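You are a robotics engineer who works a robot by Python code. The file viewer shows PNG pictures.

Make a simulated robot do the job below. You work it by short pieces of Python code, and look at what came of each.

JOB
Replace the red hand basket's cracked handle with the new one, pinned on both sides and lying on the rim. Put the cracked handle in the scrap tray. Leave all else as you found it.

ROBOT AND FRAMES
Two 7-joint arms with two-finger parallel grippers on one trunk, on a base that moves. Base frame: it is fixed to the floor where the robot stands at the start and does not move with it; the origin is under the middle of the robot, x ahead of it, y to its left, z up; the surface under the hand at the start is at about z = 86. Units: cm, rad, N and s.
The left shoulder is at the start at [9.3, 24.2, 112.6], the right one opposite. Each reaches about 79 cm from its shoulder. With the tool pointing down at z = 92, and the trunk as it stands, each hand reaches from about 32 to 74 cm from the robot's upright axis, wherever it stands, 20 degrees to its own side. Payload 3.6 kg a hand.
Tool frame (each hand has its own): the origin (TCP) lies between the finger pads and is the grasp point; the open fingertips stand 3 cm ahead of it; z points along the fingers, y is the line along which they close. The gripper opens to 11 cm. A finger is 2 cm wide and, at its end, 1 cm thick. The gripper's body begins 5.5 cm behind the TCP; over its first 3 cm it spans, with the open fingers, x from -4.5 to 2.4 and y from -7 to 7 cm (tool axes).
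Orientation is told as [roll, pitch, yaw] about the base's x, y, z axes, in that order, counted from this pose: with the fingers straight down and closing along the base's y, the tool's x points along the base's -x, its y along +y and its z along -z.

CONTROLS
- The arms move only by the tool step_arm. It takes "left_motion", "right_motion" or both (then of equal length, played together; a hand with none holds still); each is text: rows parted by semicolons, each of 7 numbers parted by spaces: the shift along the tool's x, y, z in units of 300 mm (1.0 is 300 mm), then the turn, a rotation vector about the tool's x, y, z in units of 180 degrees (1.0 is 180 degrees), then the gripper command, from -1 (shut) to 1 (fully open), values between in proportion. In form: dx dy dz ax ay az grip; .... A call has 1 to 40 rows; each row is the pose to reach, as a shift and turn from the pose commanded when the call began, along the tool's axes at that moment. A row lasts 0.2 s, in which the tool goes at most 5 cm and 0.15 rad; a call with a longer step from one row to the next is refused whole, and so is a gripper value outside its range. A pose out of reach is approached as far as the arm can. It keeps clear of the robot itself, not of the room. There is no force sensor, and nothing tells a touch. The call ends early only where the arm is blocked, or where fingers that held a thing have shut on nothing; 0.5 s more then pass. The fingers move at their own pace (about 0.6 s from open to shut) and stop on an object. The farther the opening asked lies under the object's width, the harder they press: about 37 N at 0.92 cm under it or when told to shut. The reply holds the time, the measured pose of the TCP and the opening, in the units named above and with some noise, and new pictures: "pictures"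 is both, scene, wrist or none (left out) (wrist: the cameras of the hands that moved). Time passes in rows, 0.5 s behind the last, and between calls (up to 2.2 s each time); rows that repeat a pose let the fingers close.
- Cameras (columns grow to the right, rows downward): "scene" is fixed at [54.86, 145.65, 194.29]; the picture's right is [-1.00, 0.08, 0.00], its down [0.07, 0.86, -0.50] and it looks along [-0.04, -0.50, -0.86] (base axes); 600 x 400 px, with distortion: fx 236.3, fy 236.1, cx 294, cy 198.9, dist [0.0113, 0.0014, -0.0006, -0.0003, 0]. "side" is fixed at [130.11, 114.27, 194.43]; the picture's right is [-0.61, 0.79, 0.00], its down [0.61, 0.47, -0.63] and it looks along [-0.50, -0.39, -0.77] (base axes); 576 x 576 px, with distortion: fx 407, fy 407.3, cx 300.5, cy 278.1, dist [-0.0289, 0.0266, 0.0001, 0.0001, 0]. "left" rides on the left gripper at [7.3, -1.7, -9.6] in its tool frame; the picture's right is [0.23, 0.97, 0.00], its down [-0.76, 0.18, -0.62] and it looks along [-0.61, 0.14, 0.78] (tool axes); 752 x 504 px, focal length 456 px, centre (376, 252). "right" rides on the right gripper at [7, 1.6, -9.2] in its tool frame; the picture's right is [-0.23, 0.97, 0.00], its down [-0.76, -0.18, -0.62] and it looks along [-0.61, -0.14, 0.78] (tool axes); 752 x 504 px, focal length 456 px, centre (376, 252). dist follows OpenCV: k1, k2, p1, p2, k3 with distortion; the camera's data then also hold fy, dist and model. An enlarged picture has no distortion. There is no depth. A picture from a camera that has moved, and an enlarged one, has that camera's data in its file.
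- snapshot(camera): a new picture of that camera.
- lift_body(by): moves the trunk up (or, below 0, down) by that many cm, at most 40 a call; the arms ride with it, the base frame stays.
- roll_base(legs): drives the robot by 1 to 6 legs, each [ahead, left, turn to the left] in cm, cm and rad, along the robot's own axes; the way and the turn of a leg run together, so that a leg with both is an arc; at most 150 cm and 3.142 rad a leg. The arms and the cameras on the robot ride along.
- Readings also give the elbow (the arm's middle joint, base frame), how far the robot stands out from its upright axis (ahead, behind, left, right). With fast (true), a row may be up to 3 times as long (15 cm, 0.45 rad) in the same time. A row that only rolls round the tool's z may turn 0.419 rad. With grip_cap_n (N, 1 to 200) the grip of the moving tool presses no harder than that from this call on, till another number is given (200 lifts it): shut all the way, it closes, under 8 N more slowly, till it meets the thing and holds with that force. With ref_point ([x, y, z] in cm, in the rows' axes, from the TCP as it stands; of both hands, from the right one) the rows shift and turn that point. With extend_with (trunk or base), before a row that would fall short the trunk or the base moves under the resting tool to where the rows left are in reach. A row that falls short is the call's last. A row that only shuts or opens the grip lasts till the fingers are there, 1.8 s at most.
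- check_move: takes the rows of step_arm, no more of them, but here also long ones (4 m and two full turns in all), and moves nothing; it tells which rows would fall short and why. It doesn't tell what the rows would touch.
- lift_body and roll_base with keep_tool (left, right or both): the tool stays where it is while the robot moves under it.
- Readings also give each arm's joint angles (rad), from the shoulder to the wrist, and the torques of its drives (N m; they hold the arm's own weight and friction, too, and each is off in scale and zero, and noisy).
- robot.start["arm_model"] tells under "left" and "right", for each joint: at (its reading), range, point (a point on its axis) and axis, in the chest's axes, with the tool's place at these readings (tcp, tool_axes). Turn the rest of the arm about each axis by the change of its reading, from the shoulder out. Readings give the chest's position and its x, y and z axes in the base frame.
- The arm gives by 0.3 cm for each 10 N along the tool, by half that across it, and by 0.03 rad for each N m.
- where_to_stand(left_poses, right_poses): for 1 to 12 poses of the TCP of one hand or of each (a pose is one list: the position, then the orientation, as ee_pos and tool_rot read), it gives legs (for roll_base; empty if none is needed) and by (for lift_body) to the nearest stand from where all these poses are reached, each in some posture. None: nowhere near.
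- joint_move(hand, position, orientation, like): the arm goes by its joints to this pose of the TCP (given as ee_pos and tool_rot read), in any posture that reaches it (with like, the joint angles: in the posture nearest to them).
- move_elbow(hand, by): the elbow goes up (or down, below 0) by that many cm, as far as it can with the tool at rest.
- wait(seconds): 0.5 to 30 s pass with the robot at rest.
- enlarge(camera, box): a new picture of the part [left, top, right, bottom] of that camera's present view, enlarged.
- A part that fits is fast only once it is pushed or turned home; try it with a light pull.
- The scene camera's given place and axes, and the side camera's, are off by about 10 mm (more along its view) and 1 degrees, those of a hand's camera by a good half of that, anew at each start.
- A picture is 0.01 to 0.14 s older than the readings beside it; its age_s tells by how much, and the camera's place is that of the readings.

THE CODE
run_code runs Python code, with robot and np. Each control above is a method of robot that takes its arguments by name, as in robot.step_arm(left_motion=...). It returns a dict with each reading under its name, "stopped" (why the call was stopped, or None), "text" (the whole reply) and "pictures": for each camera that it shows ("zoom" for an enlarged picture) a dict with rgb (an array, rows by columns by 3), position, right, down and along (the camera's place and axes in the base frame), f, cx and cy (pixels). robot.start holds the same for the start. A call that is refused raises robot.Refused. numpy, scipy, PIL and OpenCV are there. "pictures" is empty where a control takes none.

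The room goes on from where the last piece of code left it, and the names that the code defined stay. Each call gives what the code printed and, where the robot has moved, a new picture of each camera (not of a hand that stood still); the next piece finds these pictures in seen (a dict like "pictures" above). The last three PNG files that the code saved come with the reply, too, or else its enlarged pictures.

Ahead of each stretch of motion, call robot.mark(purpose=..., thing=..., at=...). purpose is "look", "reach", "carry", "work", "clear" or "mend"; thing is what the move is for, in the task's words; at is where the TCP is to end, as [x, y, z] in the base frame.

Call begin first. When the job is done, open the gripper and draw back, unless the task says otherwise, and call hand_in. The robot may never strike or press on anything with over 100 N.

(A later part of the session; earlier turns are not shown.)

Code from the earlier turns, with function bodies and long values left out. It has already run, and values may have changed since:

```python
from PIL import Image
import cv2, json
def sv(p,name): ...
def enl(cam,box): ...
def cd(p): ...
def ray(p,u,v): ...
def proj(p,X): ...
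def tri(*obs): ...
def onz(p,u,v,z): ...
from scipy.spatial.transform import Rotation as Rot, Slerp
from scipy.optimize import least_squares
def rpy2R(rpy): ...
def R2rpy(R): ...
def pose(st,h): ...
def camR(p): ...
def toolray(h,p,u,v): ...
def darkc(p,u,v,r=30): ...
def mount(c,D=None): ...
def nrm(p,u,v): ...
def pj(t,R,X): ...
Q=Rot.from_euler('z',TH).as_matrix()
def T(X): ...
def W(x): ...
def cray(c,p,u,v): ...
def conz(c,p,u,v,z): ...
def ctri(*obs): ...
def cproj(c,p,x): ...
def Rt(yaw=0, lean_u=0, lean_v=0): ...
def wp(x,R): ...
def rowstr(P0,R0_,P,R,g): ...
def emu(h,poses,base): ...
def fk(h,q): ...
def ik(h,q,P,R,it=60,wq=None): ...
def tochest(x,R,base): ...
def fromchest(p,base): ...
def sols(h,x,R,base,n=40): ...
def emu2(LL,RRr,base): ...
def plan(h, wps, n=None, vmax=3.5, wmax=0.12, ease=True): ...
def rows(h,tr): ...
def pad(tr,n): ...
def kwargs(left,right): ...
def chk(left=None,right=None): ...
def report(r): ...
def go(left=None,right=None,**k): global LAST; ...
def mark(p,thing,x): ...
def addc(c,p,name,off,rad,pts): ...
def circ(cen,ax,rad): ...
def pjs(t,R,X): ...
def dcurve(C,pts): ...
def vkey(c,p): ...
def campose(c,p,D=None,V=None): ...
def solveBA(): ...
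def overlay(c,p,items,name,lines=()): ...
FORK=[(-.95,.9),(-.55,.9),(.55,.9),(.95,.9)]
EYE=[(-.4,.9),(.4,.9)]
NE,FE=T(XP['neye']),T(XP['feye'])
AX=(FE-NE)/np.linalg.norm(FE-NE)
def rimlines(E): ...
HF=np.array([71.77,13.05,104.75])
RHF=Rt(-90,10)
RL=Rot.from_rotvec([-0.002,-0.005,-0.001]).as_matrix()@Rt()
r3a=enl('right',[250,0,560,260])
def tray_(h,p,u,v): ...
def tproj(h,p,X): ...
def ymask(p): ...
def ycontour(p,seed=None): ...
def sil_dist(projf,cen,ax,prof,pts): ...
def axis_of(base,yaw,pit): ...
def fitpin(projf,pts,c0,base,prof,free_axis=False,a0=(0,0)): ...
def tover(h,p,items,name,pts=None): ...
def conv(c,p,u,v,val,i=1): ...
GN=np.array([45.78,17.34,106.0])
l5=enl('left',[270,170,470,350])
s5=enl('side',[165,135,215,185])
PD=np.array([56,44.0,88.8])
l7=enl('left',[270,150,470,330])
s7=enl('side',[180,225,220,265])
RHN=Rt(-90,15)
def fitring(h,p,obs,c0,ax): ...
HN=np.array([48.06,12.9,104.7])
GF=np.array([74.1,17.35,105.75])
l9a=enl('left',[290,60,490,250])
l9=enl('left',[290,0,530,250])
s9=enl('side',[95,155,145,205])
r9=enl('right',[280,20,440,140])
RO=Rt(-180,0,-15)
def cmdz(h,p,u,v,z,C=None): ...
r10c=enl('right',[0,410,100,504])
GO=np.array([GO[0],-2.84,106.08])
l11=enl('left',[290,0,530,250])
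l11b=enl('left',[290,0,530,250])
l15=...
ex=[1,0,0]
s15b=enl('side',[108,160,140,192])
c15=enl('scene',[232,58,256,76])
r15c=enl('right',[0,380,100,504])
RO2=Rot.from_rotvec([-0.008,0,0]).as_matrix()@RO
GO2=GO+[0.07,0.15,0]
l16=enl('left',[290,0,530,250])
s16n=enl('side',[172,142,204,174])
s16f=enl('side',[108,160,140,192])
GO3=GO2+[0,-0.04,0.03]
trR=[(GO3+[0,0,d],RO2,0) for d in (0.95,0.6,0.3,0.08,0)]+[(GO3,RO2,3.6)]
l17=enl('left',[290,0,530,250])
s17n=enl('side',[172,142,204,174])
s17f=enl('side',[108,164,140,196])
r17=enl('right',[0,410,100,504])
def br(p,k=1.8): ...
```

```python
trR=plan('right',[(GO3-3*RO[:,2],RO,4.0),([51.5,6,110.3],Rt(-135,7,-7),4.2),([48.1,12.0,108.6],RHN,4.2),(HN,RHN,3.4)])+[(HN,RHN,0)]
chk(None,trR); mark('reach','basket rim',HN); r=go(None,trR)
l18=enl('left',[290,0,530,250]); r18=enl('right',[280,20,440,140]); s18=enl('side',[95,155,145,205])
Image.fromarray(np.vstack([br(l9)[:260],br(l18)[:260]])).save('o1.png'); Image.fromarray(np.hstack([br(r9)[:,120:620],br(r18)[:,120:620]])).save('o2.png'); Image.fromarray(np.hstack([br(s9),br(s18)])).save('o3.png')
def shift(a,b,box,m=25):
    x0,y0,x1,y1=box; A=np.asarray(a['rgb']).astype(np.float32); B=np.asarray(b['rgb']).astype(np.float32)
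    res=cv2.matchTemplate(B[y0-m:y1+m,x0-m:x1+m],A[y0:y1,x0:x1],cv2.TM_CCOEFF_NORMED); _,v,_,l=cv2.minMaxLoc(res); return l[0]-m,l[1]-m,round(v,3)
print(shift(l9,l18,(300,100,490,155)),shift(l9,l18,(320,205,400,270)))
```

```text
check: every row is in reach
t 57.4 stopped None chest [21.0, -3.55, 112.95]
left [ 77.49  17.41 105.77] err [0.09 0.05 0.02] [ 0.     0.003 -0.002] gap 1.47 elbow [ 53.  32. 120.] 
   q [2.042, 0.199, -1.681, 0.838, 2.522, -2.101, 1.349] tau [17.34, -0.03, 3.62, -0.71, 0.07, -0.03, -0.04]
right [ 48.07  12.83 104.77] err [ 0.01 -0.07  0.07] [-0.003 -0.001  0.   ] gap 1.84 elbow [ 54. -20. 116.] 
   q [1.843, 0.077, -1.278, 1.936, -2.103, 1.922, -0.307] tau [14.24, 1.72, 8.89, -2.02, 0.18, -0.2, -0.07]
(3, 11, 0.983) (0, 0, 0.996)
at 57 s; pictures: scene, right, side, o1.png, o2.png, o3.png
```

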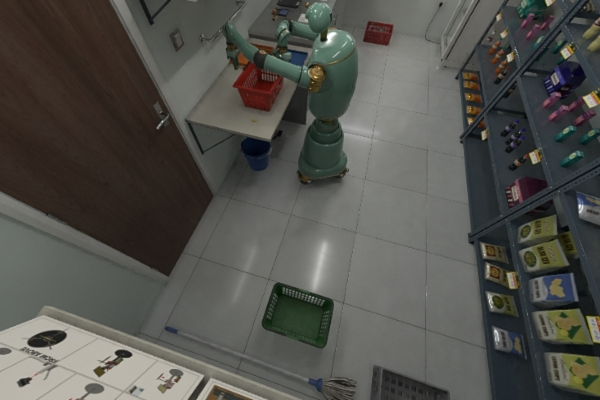

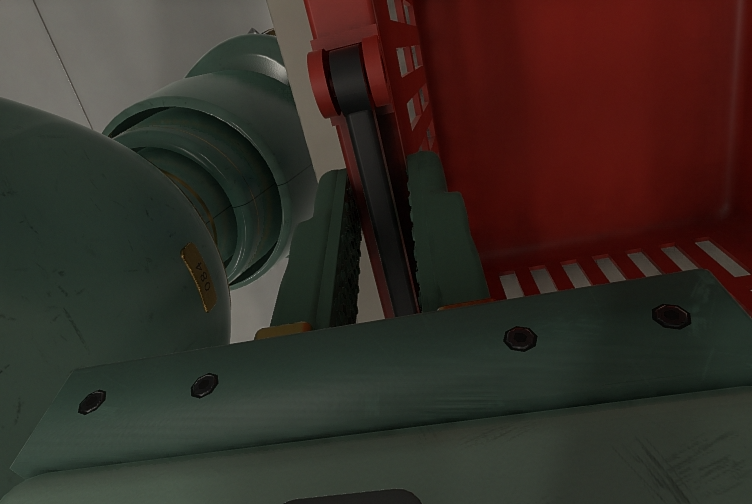

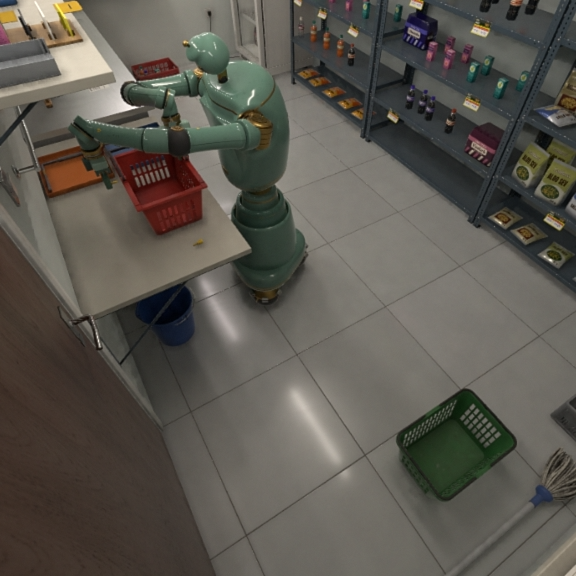

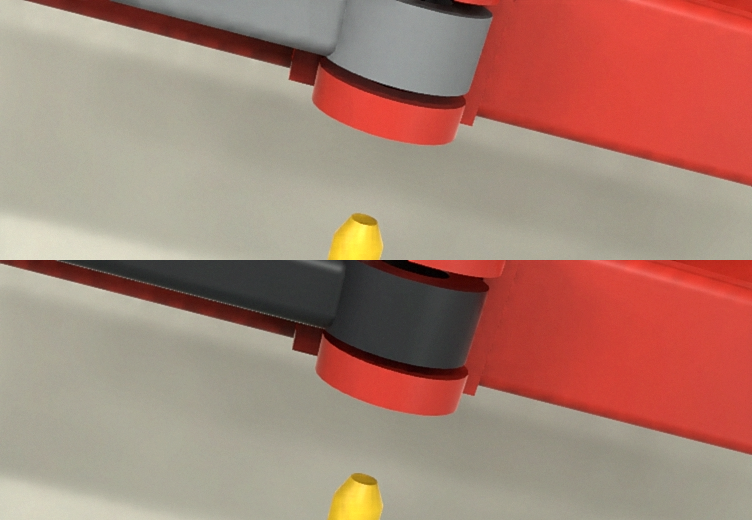

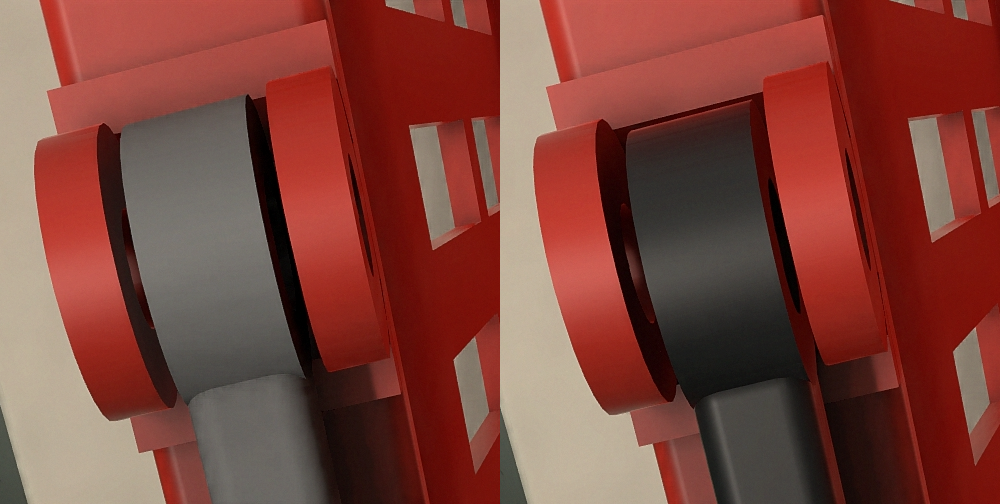

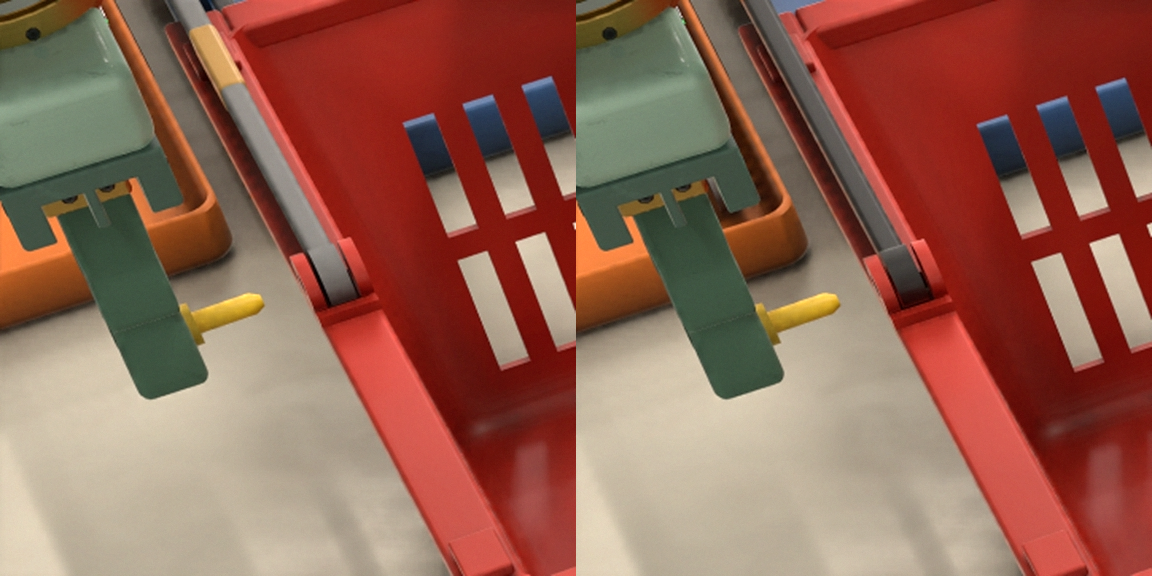

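```python
GF2=GF+[0.11,0.05,0]
trL=[(GF2+AX*d,RL,0.0) for d in (2.95,2.6,2.25,1.95,1.65,1.35,1.05,0.8)]
mark('work','far pin',GF2); r=go(trL)
l19=enl('left',[290,40,510,250]); s19=enl('side',[95,155,145,205])
```

```text
t 59.3 stopped None chest [20.98, -3.55, 112.95]
left [ 75.04  17.34 105.92] err [ 0.03 -0.06  0.17] [-0.002  0.     0.001] gap 1.47 elbow [ 52.  35. 121.] 
   q [2.066, 0.291, -1.689, 1.049, 2.525, -2.063, 1.443] tau [15.91, -0.31, 3.64, -0.52, 0.41, -0.18, -0.15]
right [ 48.03  12.81 104.77] err [-0.03 -0.09  0.07] [-0.004 -0.002  0.004] gap 1.85 elbow [ 54. -20. 116.] 
   q [1.843, 0.079, -1.278, 1.937, -2.101, 1.922, -0.311] tau [14.48, 2.36, 8.91, -2.68, -0.3, -0.22, 0.1]
at 59 s; pictures: scene, left, side, 179_zoom.png, 180_zoom.png
```

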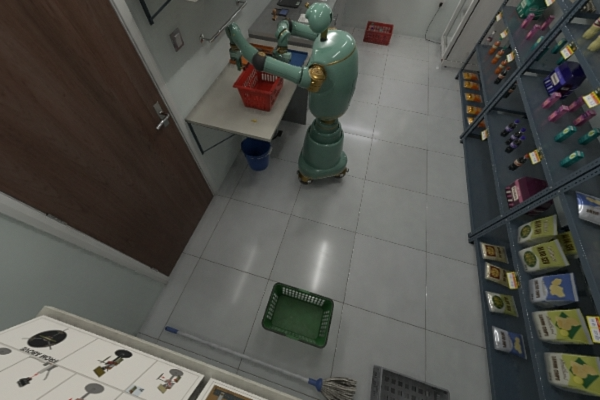

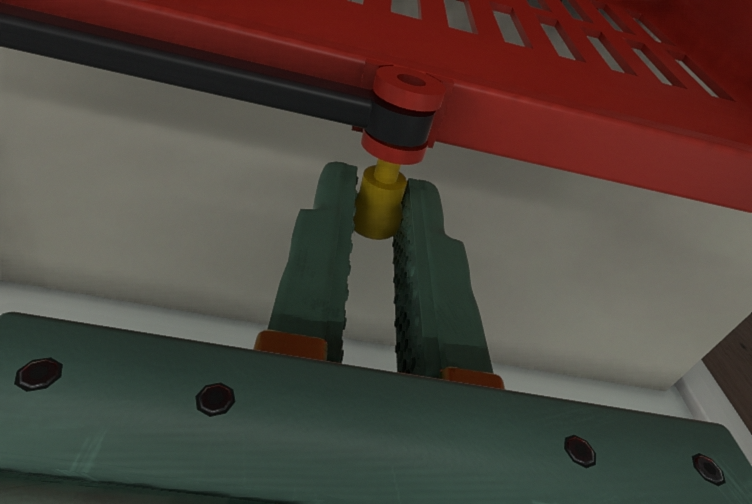

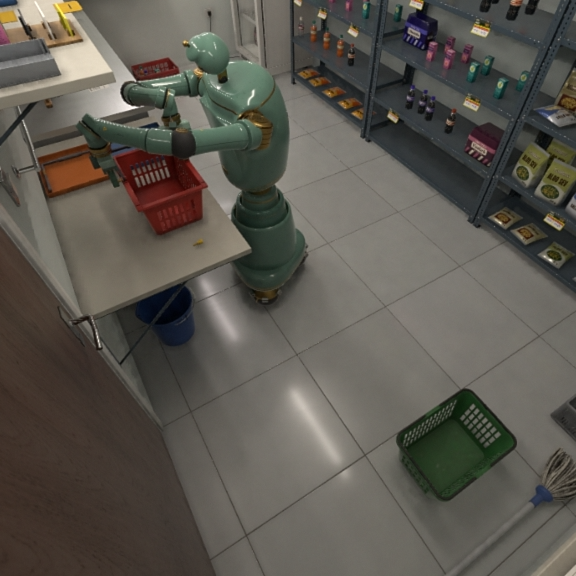

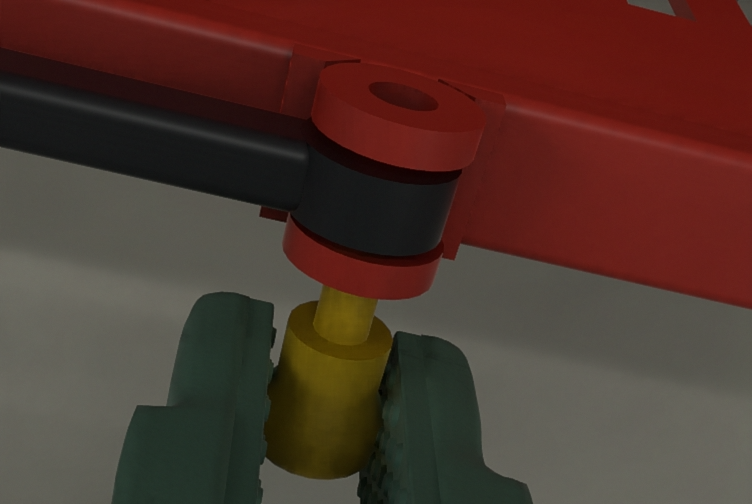

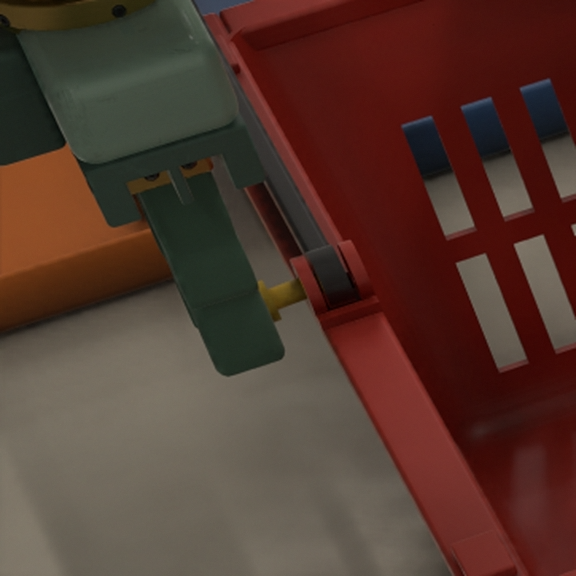

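```python
trL=[(GF2+AX*d,RL,0.0) for d in (0.55,0.25,-0.05,-0.35,-0.6,-0.85,-1.05)]
mark('work','far pin',GF2); r=go(trL)
l20=enl('left',[290,60,490,250]); s20=enl('side',[95,155,145,205])
Image.fromarray(np.hstack([br(l9a)[:,150:600],br(l20)[:,150:600]])).save('o1.png'); sv(s20,'o2.png')
```

```text
t 61.1 stopped None chest [21.0, -3.56, 112.95]
left [ 73.58  17.44 105.98] err [0.42 0.04 0.23] [ 0.003 -0.011  0.001] gap 1.47 elbow [ 51.  37. 122.] 
   q [2.084, 0.346, -1.695, 1.175, 2.512, -2.033, 1.497] tau [15.11, -2.45, 3.71, 1.48, 2.11, 0.1, 0.02]
right [ 47.68  12.66 104.67] err [-0.38 -0.24 -0.03] [-0.008  0.004  0.015] gap 1.85 elbow [ 54. -20. 116.] 
   q [1.843, 0.075, -1.276, 1.943, -2.094, 1.923, -0.312] tau [15.33, 6.12, 8.56, -6.59, -2.87, -1.15, 0.23]
at 61 s; pictures: scene, right, left, side, o1.png, o2.png
```

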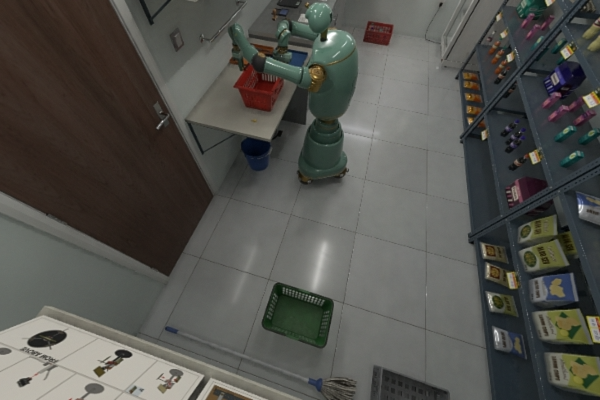

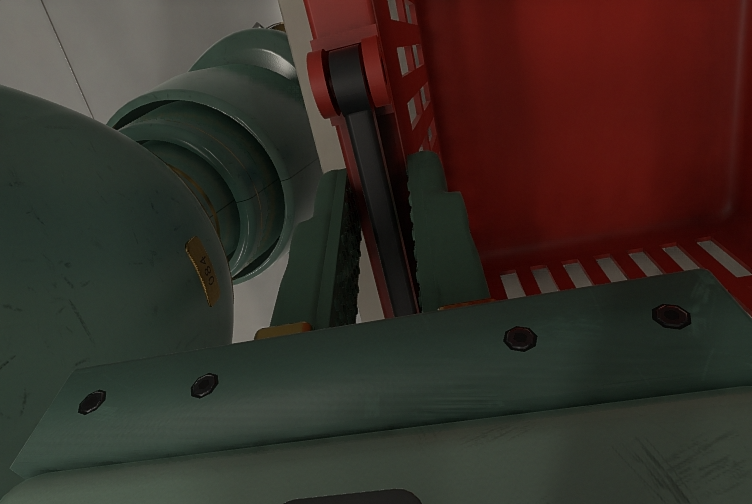

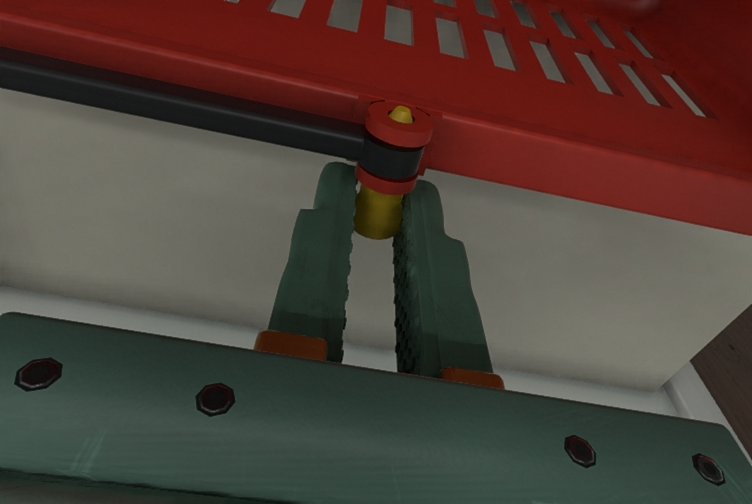

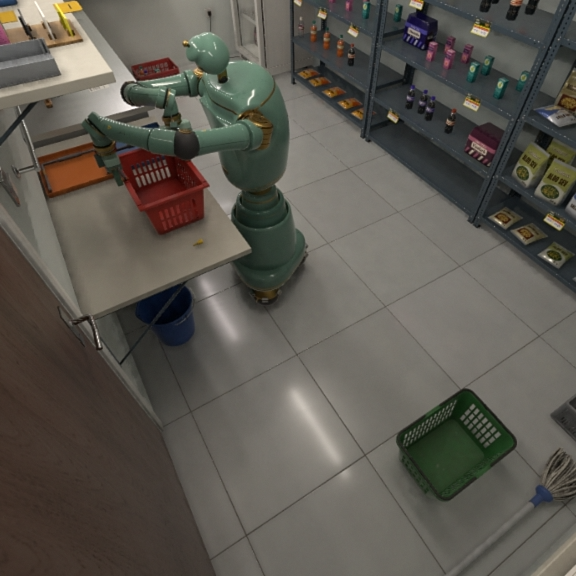

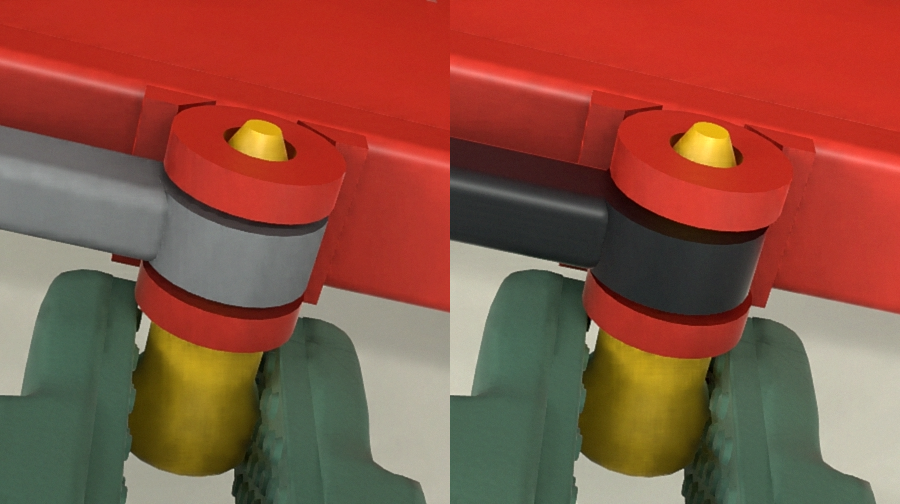

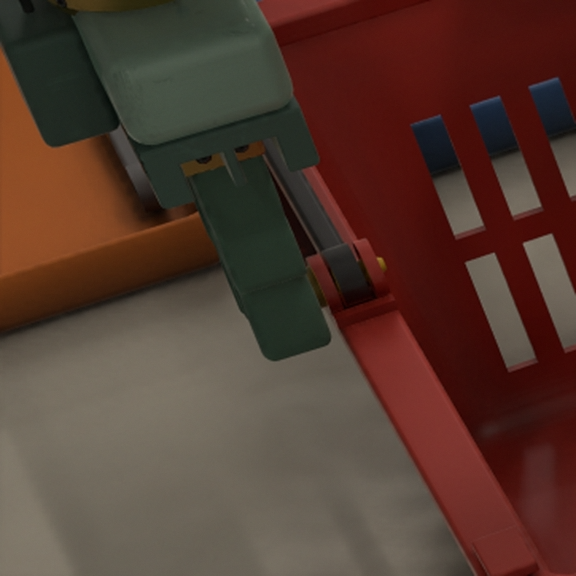

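```python
trL=[(GF2+AX*d,RL,0.0) for d in (-0.75,-0.35,0.0,0.22)]
mark('work','far pin',GF2); r=go(trL)
l21=enl('left',[290,60,490,250])
Image.fromarray(np.hstack([br(l9a)[:,150:600],br(l21)[:,150:600]])).save('o1.png')
print(shift(l9a,l21,(440,120,530,220)),shift(l9a,l21,(290,420,400,478)),shift(l9a,l20,(440,120,530,220)))
```

```text
t 62.3 stopped None chest [20.98, -3.53, 112.96]
left [ 74.3   17.29 105.86] err [-0.13 -0.11  0.11] [-0.001  0.007 -0.003] gap 1.47 elbow [ 52.  35. 121.] 
   q [2.075, 0.311, -1.693, 1.098, 2.536, -2.059, 1.466] tau [16.19, -0.27, 3.48, -1.88, -0.43, 0.04, -0.13]
right [ 48.2   12.86 104.76] err [ 0.14 -0.04  0.06] [-0.004 -0.     0.001] gap 1.85 elbow [ 54. -20. 116.] 
   q [1.843, 0.077, -1.279, 1.93, -2.101, 1.922, -0.312] tau [14.14, 0.76, 9.13, -1.24, 0.78, 0.09, -0.06]
(-3, 3, 0.946) (0, 0, 0.992) (-3, 4, 0.904)
at 62 s; pictures: scene, right, left, side, o1.png
```

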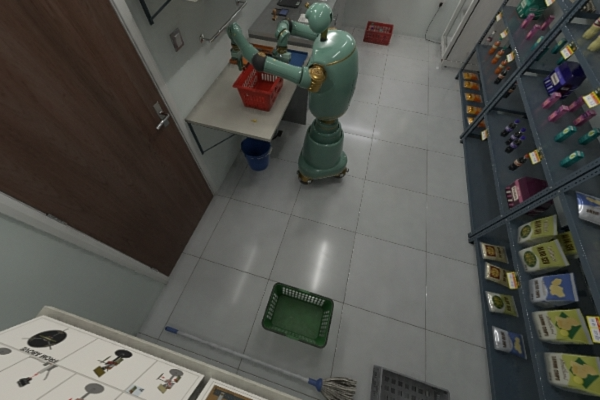

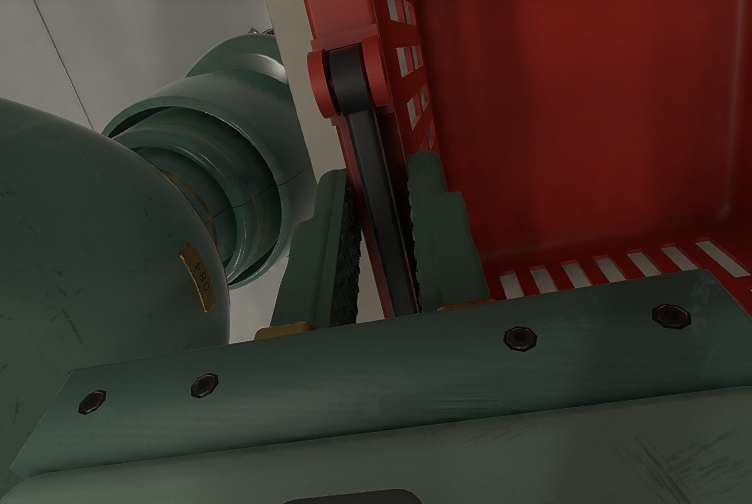

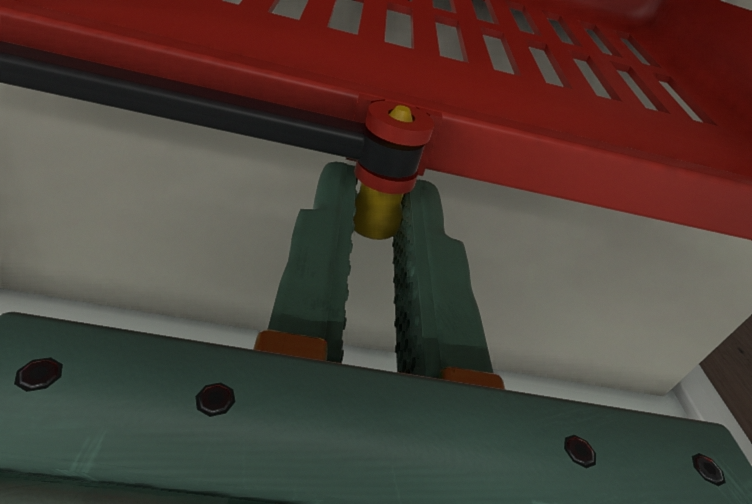

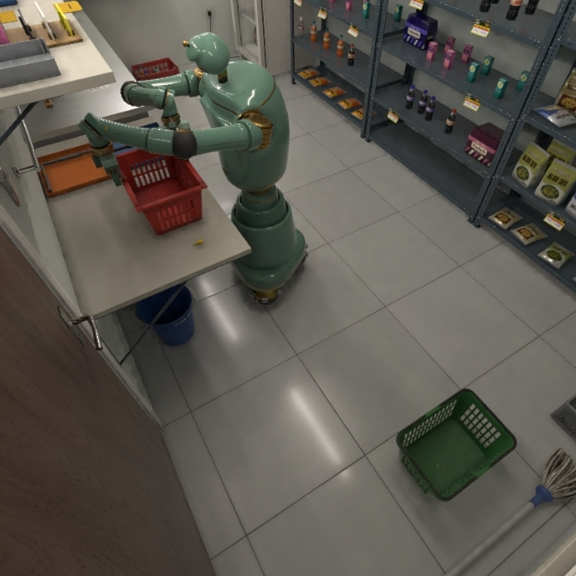

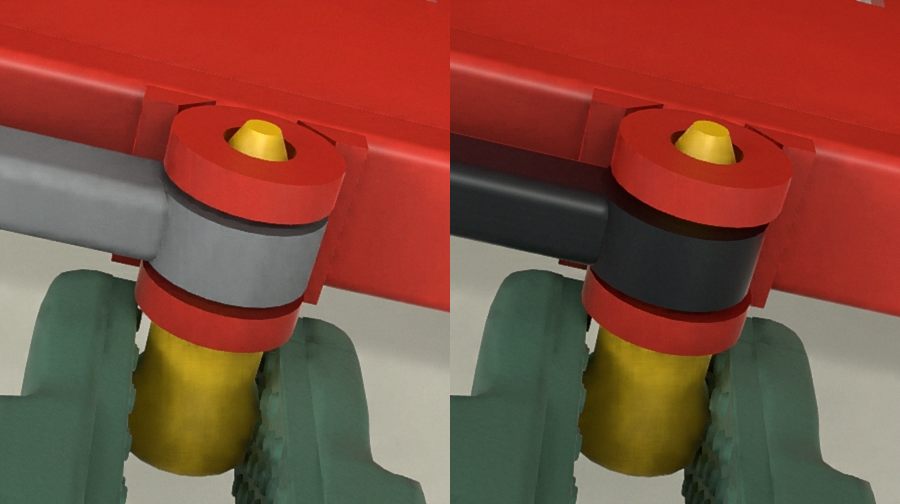

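```python
s22=enl('side',[180,225,220,265]); c22=enl('scene',[240,105,270,130]); print(shift(s7,s22,(175,235,275,315)))
PIN=[(-1.3,.18),(-.93,.34),(.96,.34),(.97,.65),(1.75,.65),(2.05,.85),(2.6,.85),(2.72,.8),(2.77,.7)]
def ycont2(p,thr=0.5):
    g=cv2.GaussianBlur(np.asarray(p['rgb']).astype(np.float32),(0,0),0.8); y=np.minimum(g[...,0],g[...,1]*1.3)-g[...,2]*1.25
    core=ymask(p)>0; loc=cv2.GaussianBlur(y*core,(0,0),5)/(cv2.GaussianBlur(core.astype(np.float32),(0,0),5)+1e-6)
    m=((y>thr*loc)&(cv2.dilate(core.astype(np.uint8),np.ones((9,9)))>0)).astype(np.uint8)
    cs,_=cv2.findContours(m,cv2.RETR_EXTERNAL,cv2.CHAIN_APPROX_NONE); return max(cs,key=cv2.contourArea)[:,0].astype(float)
p7=ycont2(l7)[::4]; x7,e=fitpin(lambda X:tproj('left',l7,X),p7,[-2.3,0,2.6],1,PIN,True,(0,-.15)); print('lying, tool frame',x7.round(3),e)
tover('left',l7,[(x7[:3],axis_of(1,*x7[3:]),PIN,(0,200,255))],'o1.png',p7)
p5=ycont2(l5)[::3]; p5=p5[(p5[:,0]>345-(p5[:,1]-50)*0.085)&~((p5[:,0]>440)&(p5[:,1]>75))]; x5,e=fitpin(lambda X:tproj('left',l5,X),p5,[-2.3,0,2.3],1,PIN,True,(0,0)); print('as pulled',x5.round(3),e)
tover('left',l5,[(x5[:3],axis_of(1,*x5[3:]),PIN,(0,200,255))],'o2.png',p5)
def wproj(c,p): 
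    t,R=campose(c,p); return lambda X:pjs(t,R,X@Q.T)*p['f']+[p['cx'],p['cy']]
ps=ycont2(s22)[::3]
def res(x):
    ax=axis_of(-1,x[3],x[4]); 
    return np.concatenate([sil_dist(wproj('side',s22),x[:3]+[x[5],0,x[6]],ax,PIN,ps)+.5, sil_dist(lambda X:tproj('left',l7,(X-PD-[0,0,.1])@Rt()),x[:3],ax,PIN,p7)+.5,x[5:]/.1])
s=least_squares(res,[58.3,43.9,86.3,0,.15,0,0],loss='cauchy',f_scale=2,x_scale=.1); XL=s.x; print('lying, table',XL.round(3),np.median(np.abs(s.fun)))
overlay('side',s22,[(XL[:3]+[XL[5],0,XL[6]],axis_of(-1,XL[3],XL[4]),PIN,(0,200,255))],'o3.png')
```

```text
(0, 0, 0.946)
lying, tool frame [-3.126 -0.03   3.382  0.022 -0.17 ] 1.266720086467103
as pulled [-2.489 -0.028  2.649  0.022 -0.052] 0.33305302061464204
lying, table [ 5.9057e+01  4.3958e+01  8.5613e+01  2.1000e-02  1.7400e-01 -4.4400e-01
  9.0100e-01] 0.6980614748533753
at 62 s; pictures: o1.png, o2.png, o3.png
```

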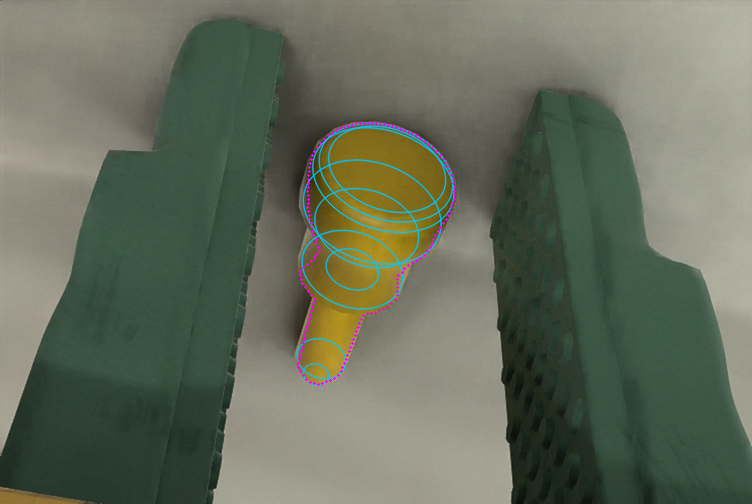

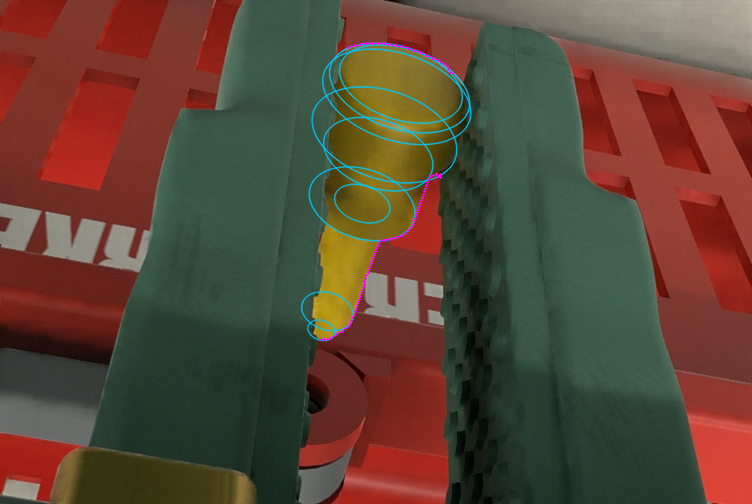

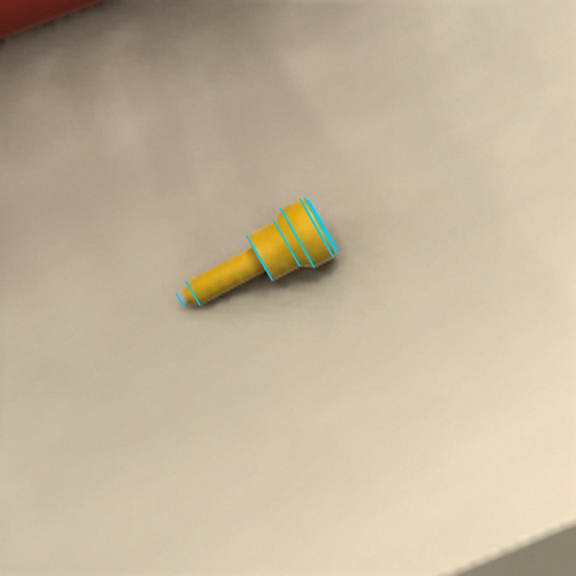

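```python
GFn=GF2+AX*0.0
mark('clear','far pin',GFn); r=go([(GFn,RL,0),(GFn,RL,3.4)],[(HN,RHN,0),(HN,RHN,4.2)])
RP_=Rot.from_euler('y',10,degrees=True).as_matrix()@RL
PG=np.array([56.36,43.94,86.52])-2.45*RP_[:,2]; print(PG)
trL=plan('left',[(GFn+[0,0.05,3.0],RL,3.4),([71.5,21,110.8],RL,3.4),([61,37,110],RL,3.4),([57.2,43.8,104],Rt(0,0,4),3.4),(PG+[0,0,3],RP_,3.4),(PG,RP_,3.2)],n=25)
trR=plan('right',[([48.05,11.9,108.3],RHN,4.2),([52,11.6,109.8],RHN,4.2),([68,12,109.8],RHF,4.2),([71.7,12.4,108.3],RHF,4.2),(HF,RHF,3.4)],n=24)+[(HF,RHF,0)]
t=robot.check_move(**kwargs(trL,trR))['text']; print(t)
if t.startswith('every'):
    mark('reach','near pin and basket rim',PG); r=go(trL,trR)
    l23=enl('left',[270,170,470,350]); s23=enl('side',[180,225,220,265]); r23=enl('right',[250,0,560,260])
    Image.fromarray(np.hstack([br(l5)[:,150:600],br(l23)[:,150:600]])).save('o1.png'); sv(s23,'o2.png'); Image.fromarray(np.hstack([br(r3a,1.4)[:,120:560],br(r23,1.4)[:,120:560]])).save('o3.png')
```

```text
t 63.2 stopped None chest [20.99, -3.55, 112.95]
left [ 74.08  17.45 105.88] err [-0.13  0.05  0.13] [ 0.001 -0.001  0.006] gap 3.38 elbow [ 52.  36. 121.] 
   q [2.077, 0.321, -1.695, 1.124, 2.524, -2.047, 1.482] tau [16.68, -0.41, 4.33, -1.1, 0.09, -0.03, -0.18]
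right [ 48.16  12.82 104.9 ] err [ 0.1  -0.08  0.2 ] [-0.004  0.001  0.001] gap 4.19 elbow [ 54. -20. 116.] 
   q [1.845, 0.079, -1.278, 1.932, -2.101, 1.922, -0.311] tau [13.62, 1.54, 8.48, -2.15, 0.13, -0.22, -0.09]
[56.77337044 43.9449061  88.93487076]
every row is in reach
t 68.6 stopped None chest [21.01, -3.56, 112.96]
left [56.73 44.01 89.1 ] err [-0.05  0.07  0.17] [0.001 0.001 0.001] gap 3.37 elbow [ 35.  57. 113.] 
   q [1.861, 1.258, -1.826, 1.855, 2.234, -1.864, 1.173] tau [8.96, -0.46, 3.97, 0.0, 0.04, -0.16, -0.08]
right [ 71.73  12.91 104.92] err [-0.04 -0.14  0.17] [ 0.    -0.001 -0.001] gap 1.85 elbow [ 53. -11. 119.] 
   q [1.979, -0.173, -1.524, 0.74, -1.967, 1.93, -1.253] tau [18.06, 2.51, 5.97, -1.38, 0.46, 0.24, -0.06]
at 69 s; pictures: scene, right, left, side, o1.png, o2.png, o3.png
```

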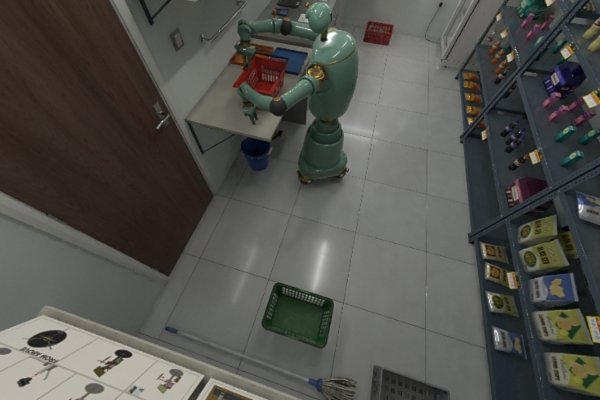

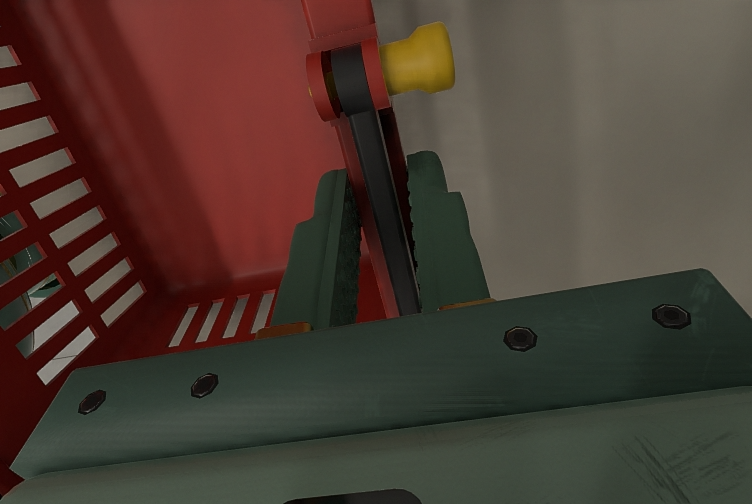

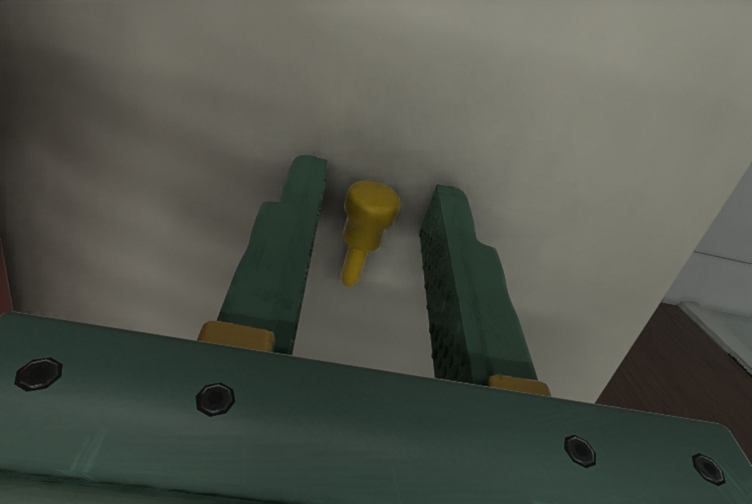

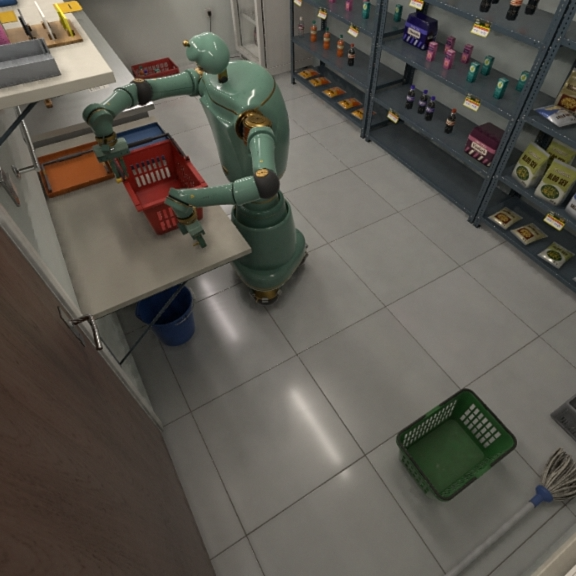

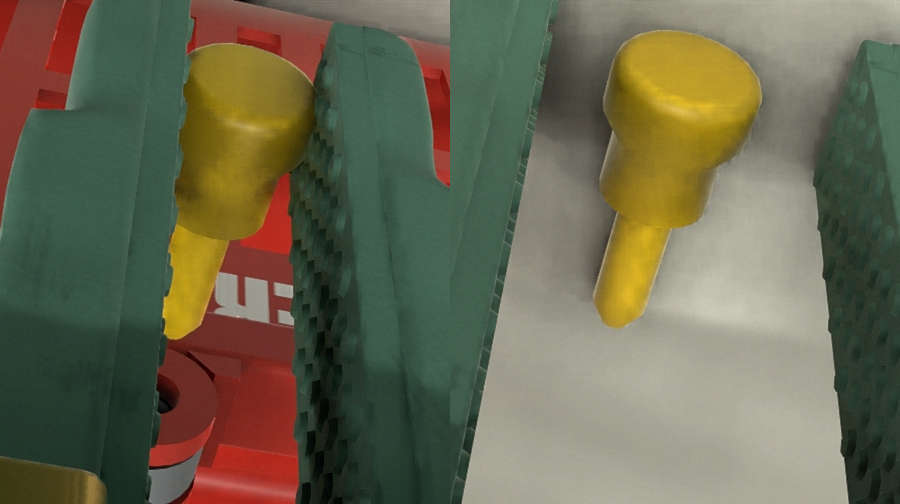

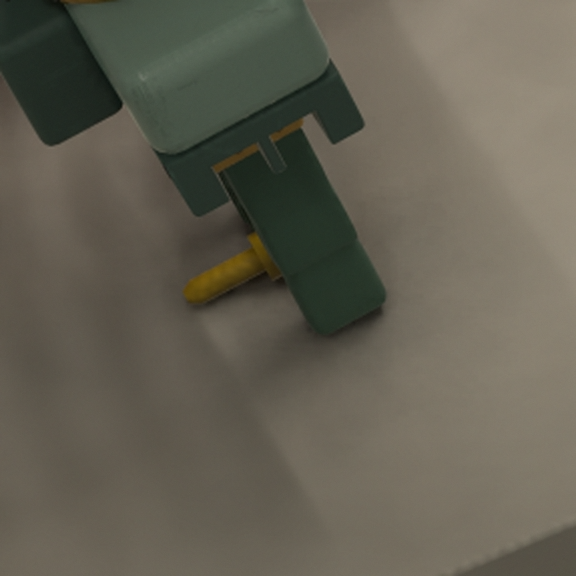

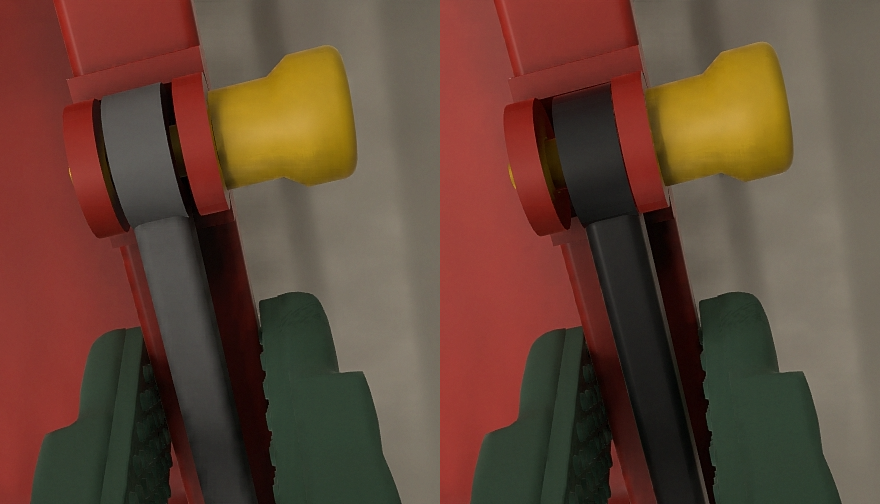

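```python
PG2=PG+[0,-0.03,-0.07]
mark('reach','near pin',PG2); r=go([(PG2,RP_,2.3),(PG2,RP_,0)])
l24=enl('left',[270,170,470,350]); print(shift(l5,l24,(330,150,430,345)))
if 1.35<r['left_finger_gap']<1.75:
    PI=GN-AX*3.3+[0,0.05,0.12]
    trL=plan('left',[(PG2+[0,0,3],RP_,0),([55.6,43.6,103],Rt(0,0,4),0),([51.5,37,108.5],RL,0),([44,23,108.5],RL,0),(PI+[0,0.8,0.8],RL,0),(PI,RL,0)])
    t=robot.check_move(**kwargs(trL,None))['text']; print(len(trL),t)
    if t.startswith('every'):
        mark('carry','near pin',PI); r=go(trL)
        l25=enl('left',[270,170,470,350]); s25=enl('side',[165,135,215,185])
        Image.fromarray(np.hstack([br(l5)[:,150:600],br(l25)[:,150:600]])).save('o1.png'); Image.fromarray(cv2.resize(np.hstack([br(s5,1.4)[150:350,190:470],br(s25,1.4)[150:350,190:470]]),None,fx=2,fy=2,interpolation=cv2.INTER_CUBIC)).save('o2.png')
        print('hand: tip',shift(l5,l25,(322,270,375,345)),'head',shift(l5,l25,(350,35,460,110)),'fork',shift(l5,l25,(312,360,375,465)))
        print('side: tip',shift(s5,s25,(298,235,345,272)),'neck',shift(s5,s25,(340,215,385,265)),'fork',shift(s5,s25,(255,228,295,315)),'finger',shift(s5,s25,(385,230,465,285)))
```

```text
t 69.6 stopped None chest [20.98, -3.55, 112.95]
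left [56.74 44.03 89.1 ] err [-0.03  0.11  0.24] [0.002 0.    0.003] gap 1.51 elbow [ 35.  57. 113.] 
   q [1.861, 1.257, -1.826, 1.852, 2.238, -1.868, 1.175] tau [7.28, -2.44, 3.18, 0.65, 0.3, 0.42, -0.13]
right [ 71.72  12.89 104.92] err [-0.05 -0.16  0.17] [ 0.    -0.001 -0.001] gap 1.85 elbow [ 53. -11. 119.] 
   q [1.979, -0.171, -1.524, 0.742, -1.965, 1.93, -1.253] tau [17.88, 2.03, 6.39, -1.14, 0.45, -0.05, 0.11]
(-2, -4, 0.453)
18 every row is in reach
t 73.6 stopped None chest [20.99, -3.55, 113.07]
left [ 42.36  17.49 106.26] err [-0.12  0.11  0.14] [0.001 0.005 0.003] gap 1.5 elbow [ 44.  46. 128.] 
   q [2.421, 0.693, -1.648, 2.45, 2.672, -1.702, 2.206] tau [8.14, -1.55, 3.0, -1.89, -0.01, 0.1, -0.21]
right [ 71.71  12.91 104.92] err [-0.06 -0.14  0.17] [ 0.    -0.002 -0.001] gap 1.85 elbow [ 53. -12. 119.] 
   q [1.976, -0.168, -1.522, 0.749, -1.967, 1.927, -1.248] tau [17.64, 2.13, 6.13, -1.3, 0.37, 0.06, 0.04]
hand: tip (-1, -8, 0.958) head (2, -5, 0.949) fork (-1, -13, 0.867)
side: tip (5, -7, 0.985) neck (4, -8, 0.959) fork (3, 0, 0.98) finger (2, -6, 0.993)
at 74 s; pictures: scene, left, side, o1.png, o2.png
```

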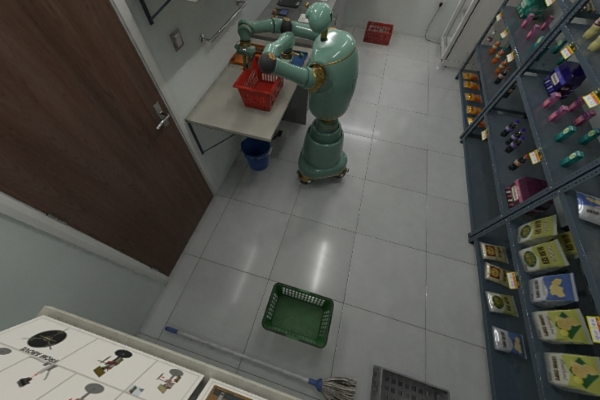

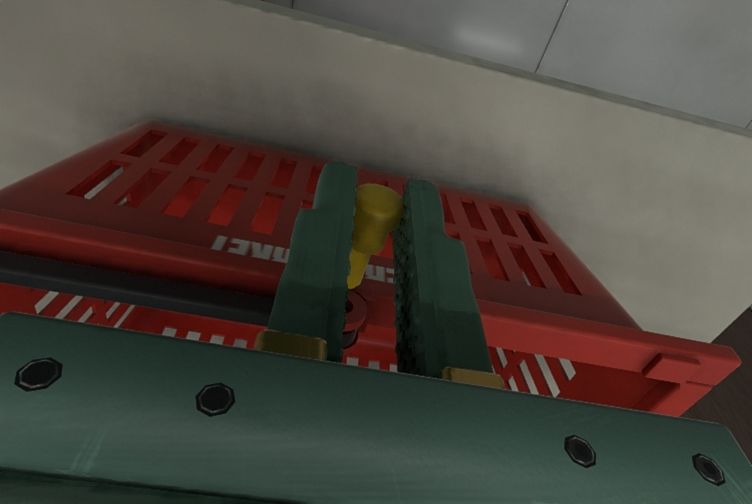

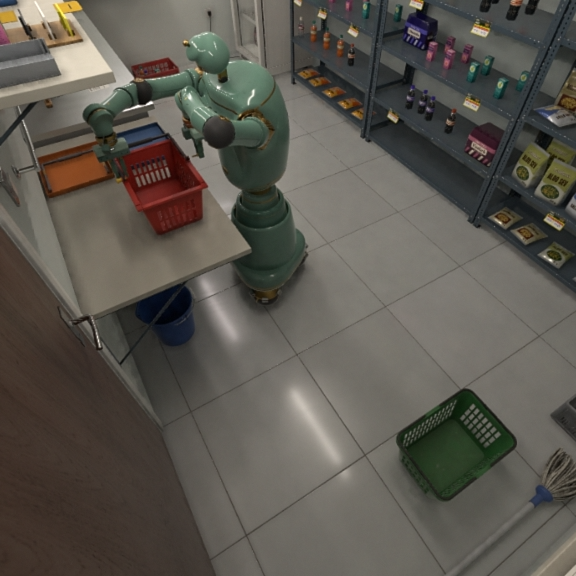

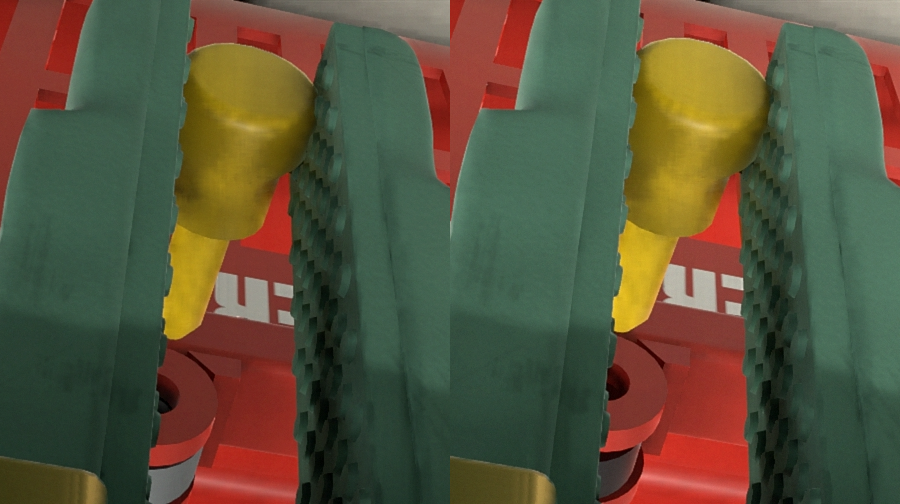

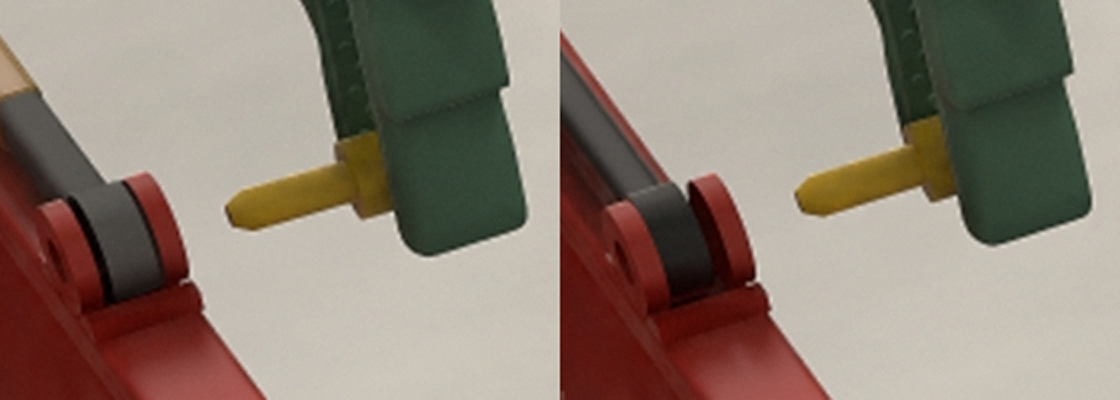

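```python
def jac(f,x): return np.stack([(f(x+e*.05)-f(x-e*.05))/.1 for e in np.eye(3)],1)
x0=NE-AX*1.4
J=np.vstack([jac(lambda x:cproj('side',s25,x),x0),jac(lambda x:cproj('left',l25,x),x0)/2])
d,res_,*_=np.linalg.lstsq(J,np.array([2,-7,0,2.5]),rcond=None); print('tip offset',d.round(3),res_)
GN2=GN+[0,0.05,0.12]-d; print(GN2)
if np.abs(d).max()<0.45:
    trL=[(GN2-AX*k,RL,0.0) for k in (3.05,2.75,2.5)]
    mark('work','near pin',GN2); r=go(trL)
    l26=enl('left',[270,170,470,350]); s26=enl('side',[172,140,204,172])
    print('fork',fitring('left',l5,[(.95,.9,[(330,353),(352,372),(366,398),(362,422),(340,439),(310,445)])],[-5.5,0,2.3],ex))
    Image.fromarray(br(l26,2)).save('o1.png'); dd=np.array([-0.1,0.05,0])
    overlay('side',s26,[(NE+dd,AX,FORK[::3],(0,255,0))],'o2.png',[(NE+dd+AX*2,NE+dd-AX*5)])
    overlay('side',s5,[(NE,AX,FORK[::3],(0,255,0))],'o3.png',[(NE+AX*2,NE-AX*5)])
```

```text
tip offset [-0.124 -0.009  0.221] [0.00081008]
[ 45.90371125  17.39855297 105.89911409]
t 74.5 stopped None chest [20.99, -3.55, 113.07]
left [ 43.45  17.48 106.06] err [0.05 0.08 0.16] [-0.001  0.005  0.003] gap 1.5 elbow [ 44.  46. 127.] 
   q [2.402, 0.695, -1.662, 2.428, 2.649, -1.71, 2.187] tau [8.94, -2.23, 3.55, -1.94, 0.05, -0.05, -0.09]
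right [ 71.71  12.91 104.92] err [-0.06 -0.14  0.17] [ 0.    -0.002 -0.001] gap 1.84 elbow [ 53. -12. 119.] 
   q [1.976, -0.168, -1.522, 0.75, -1.967, 1.927, -1.248] tau [17.56, 2.21, 6.12, -1.21, 0.36, -0.02, 0.16]
fork (array([-5.577, -0.145,  2.349]), np.float64(0.61))
at 75 s; pictures: scene, left, side, o1.png, o2.png, o3.png
```

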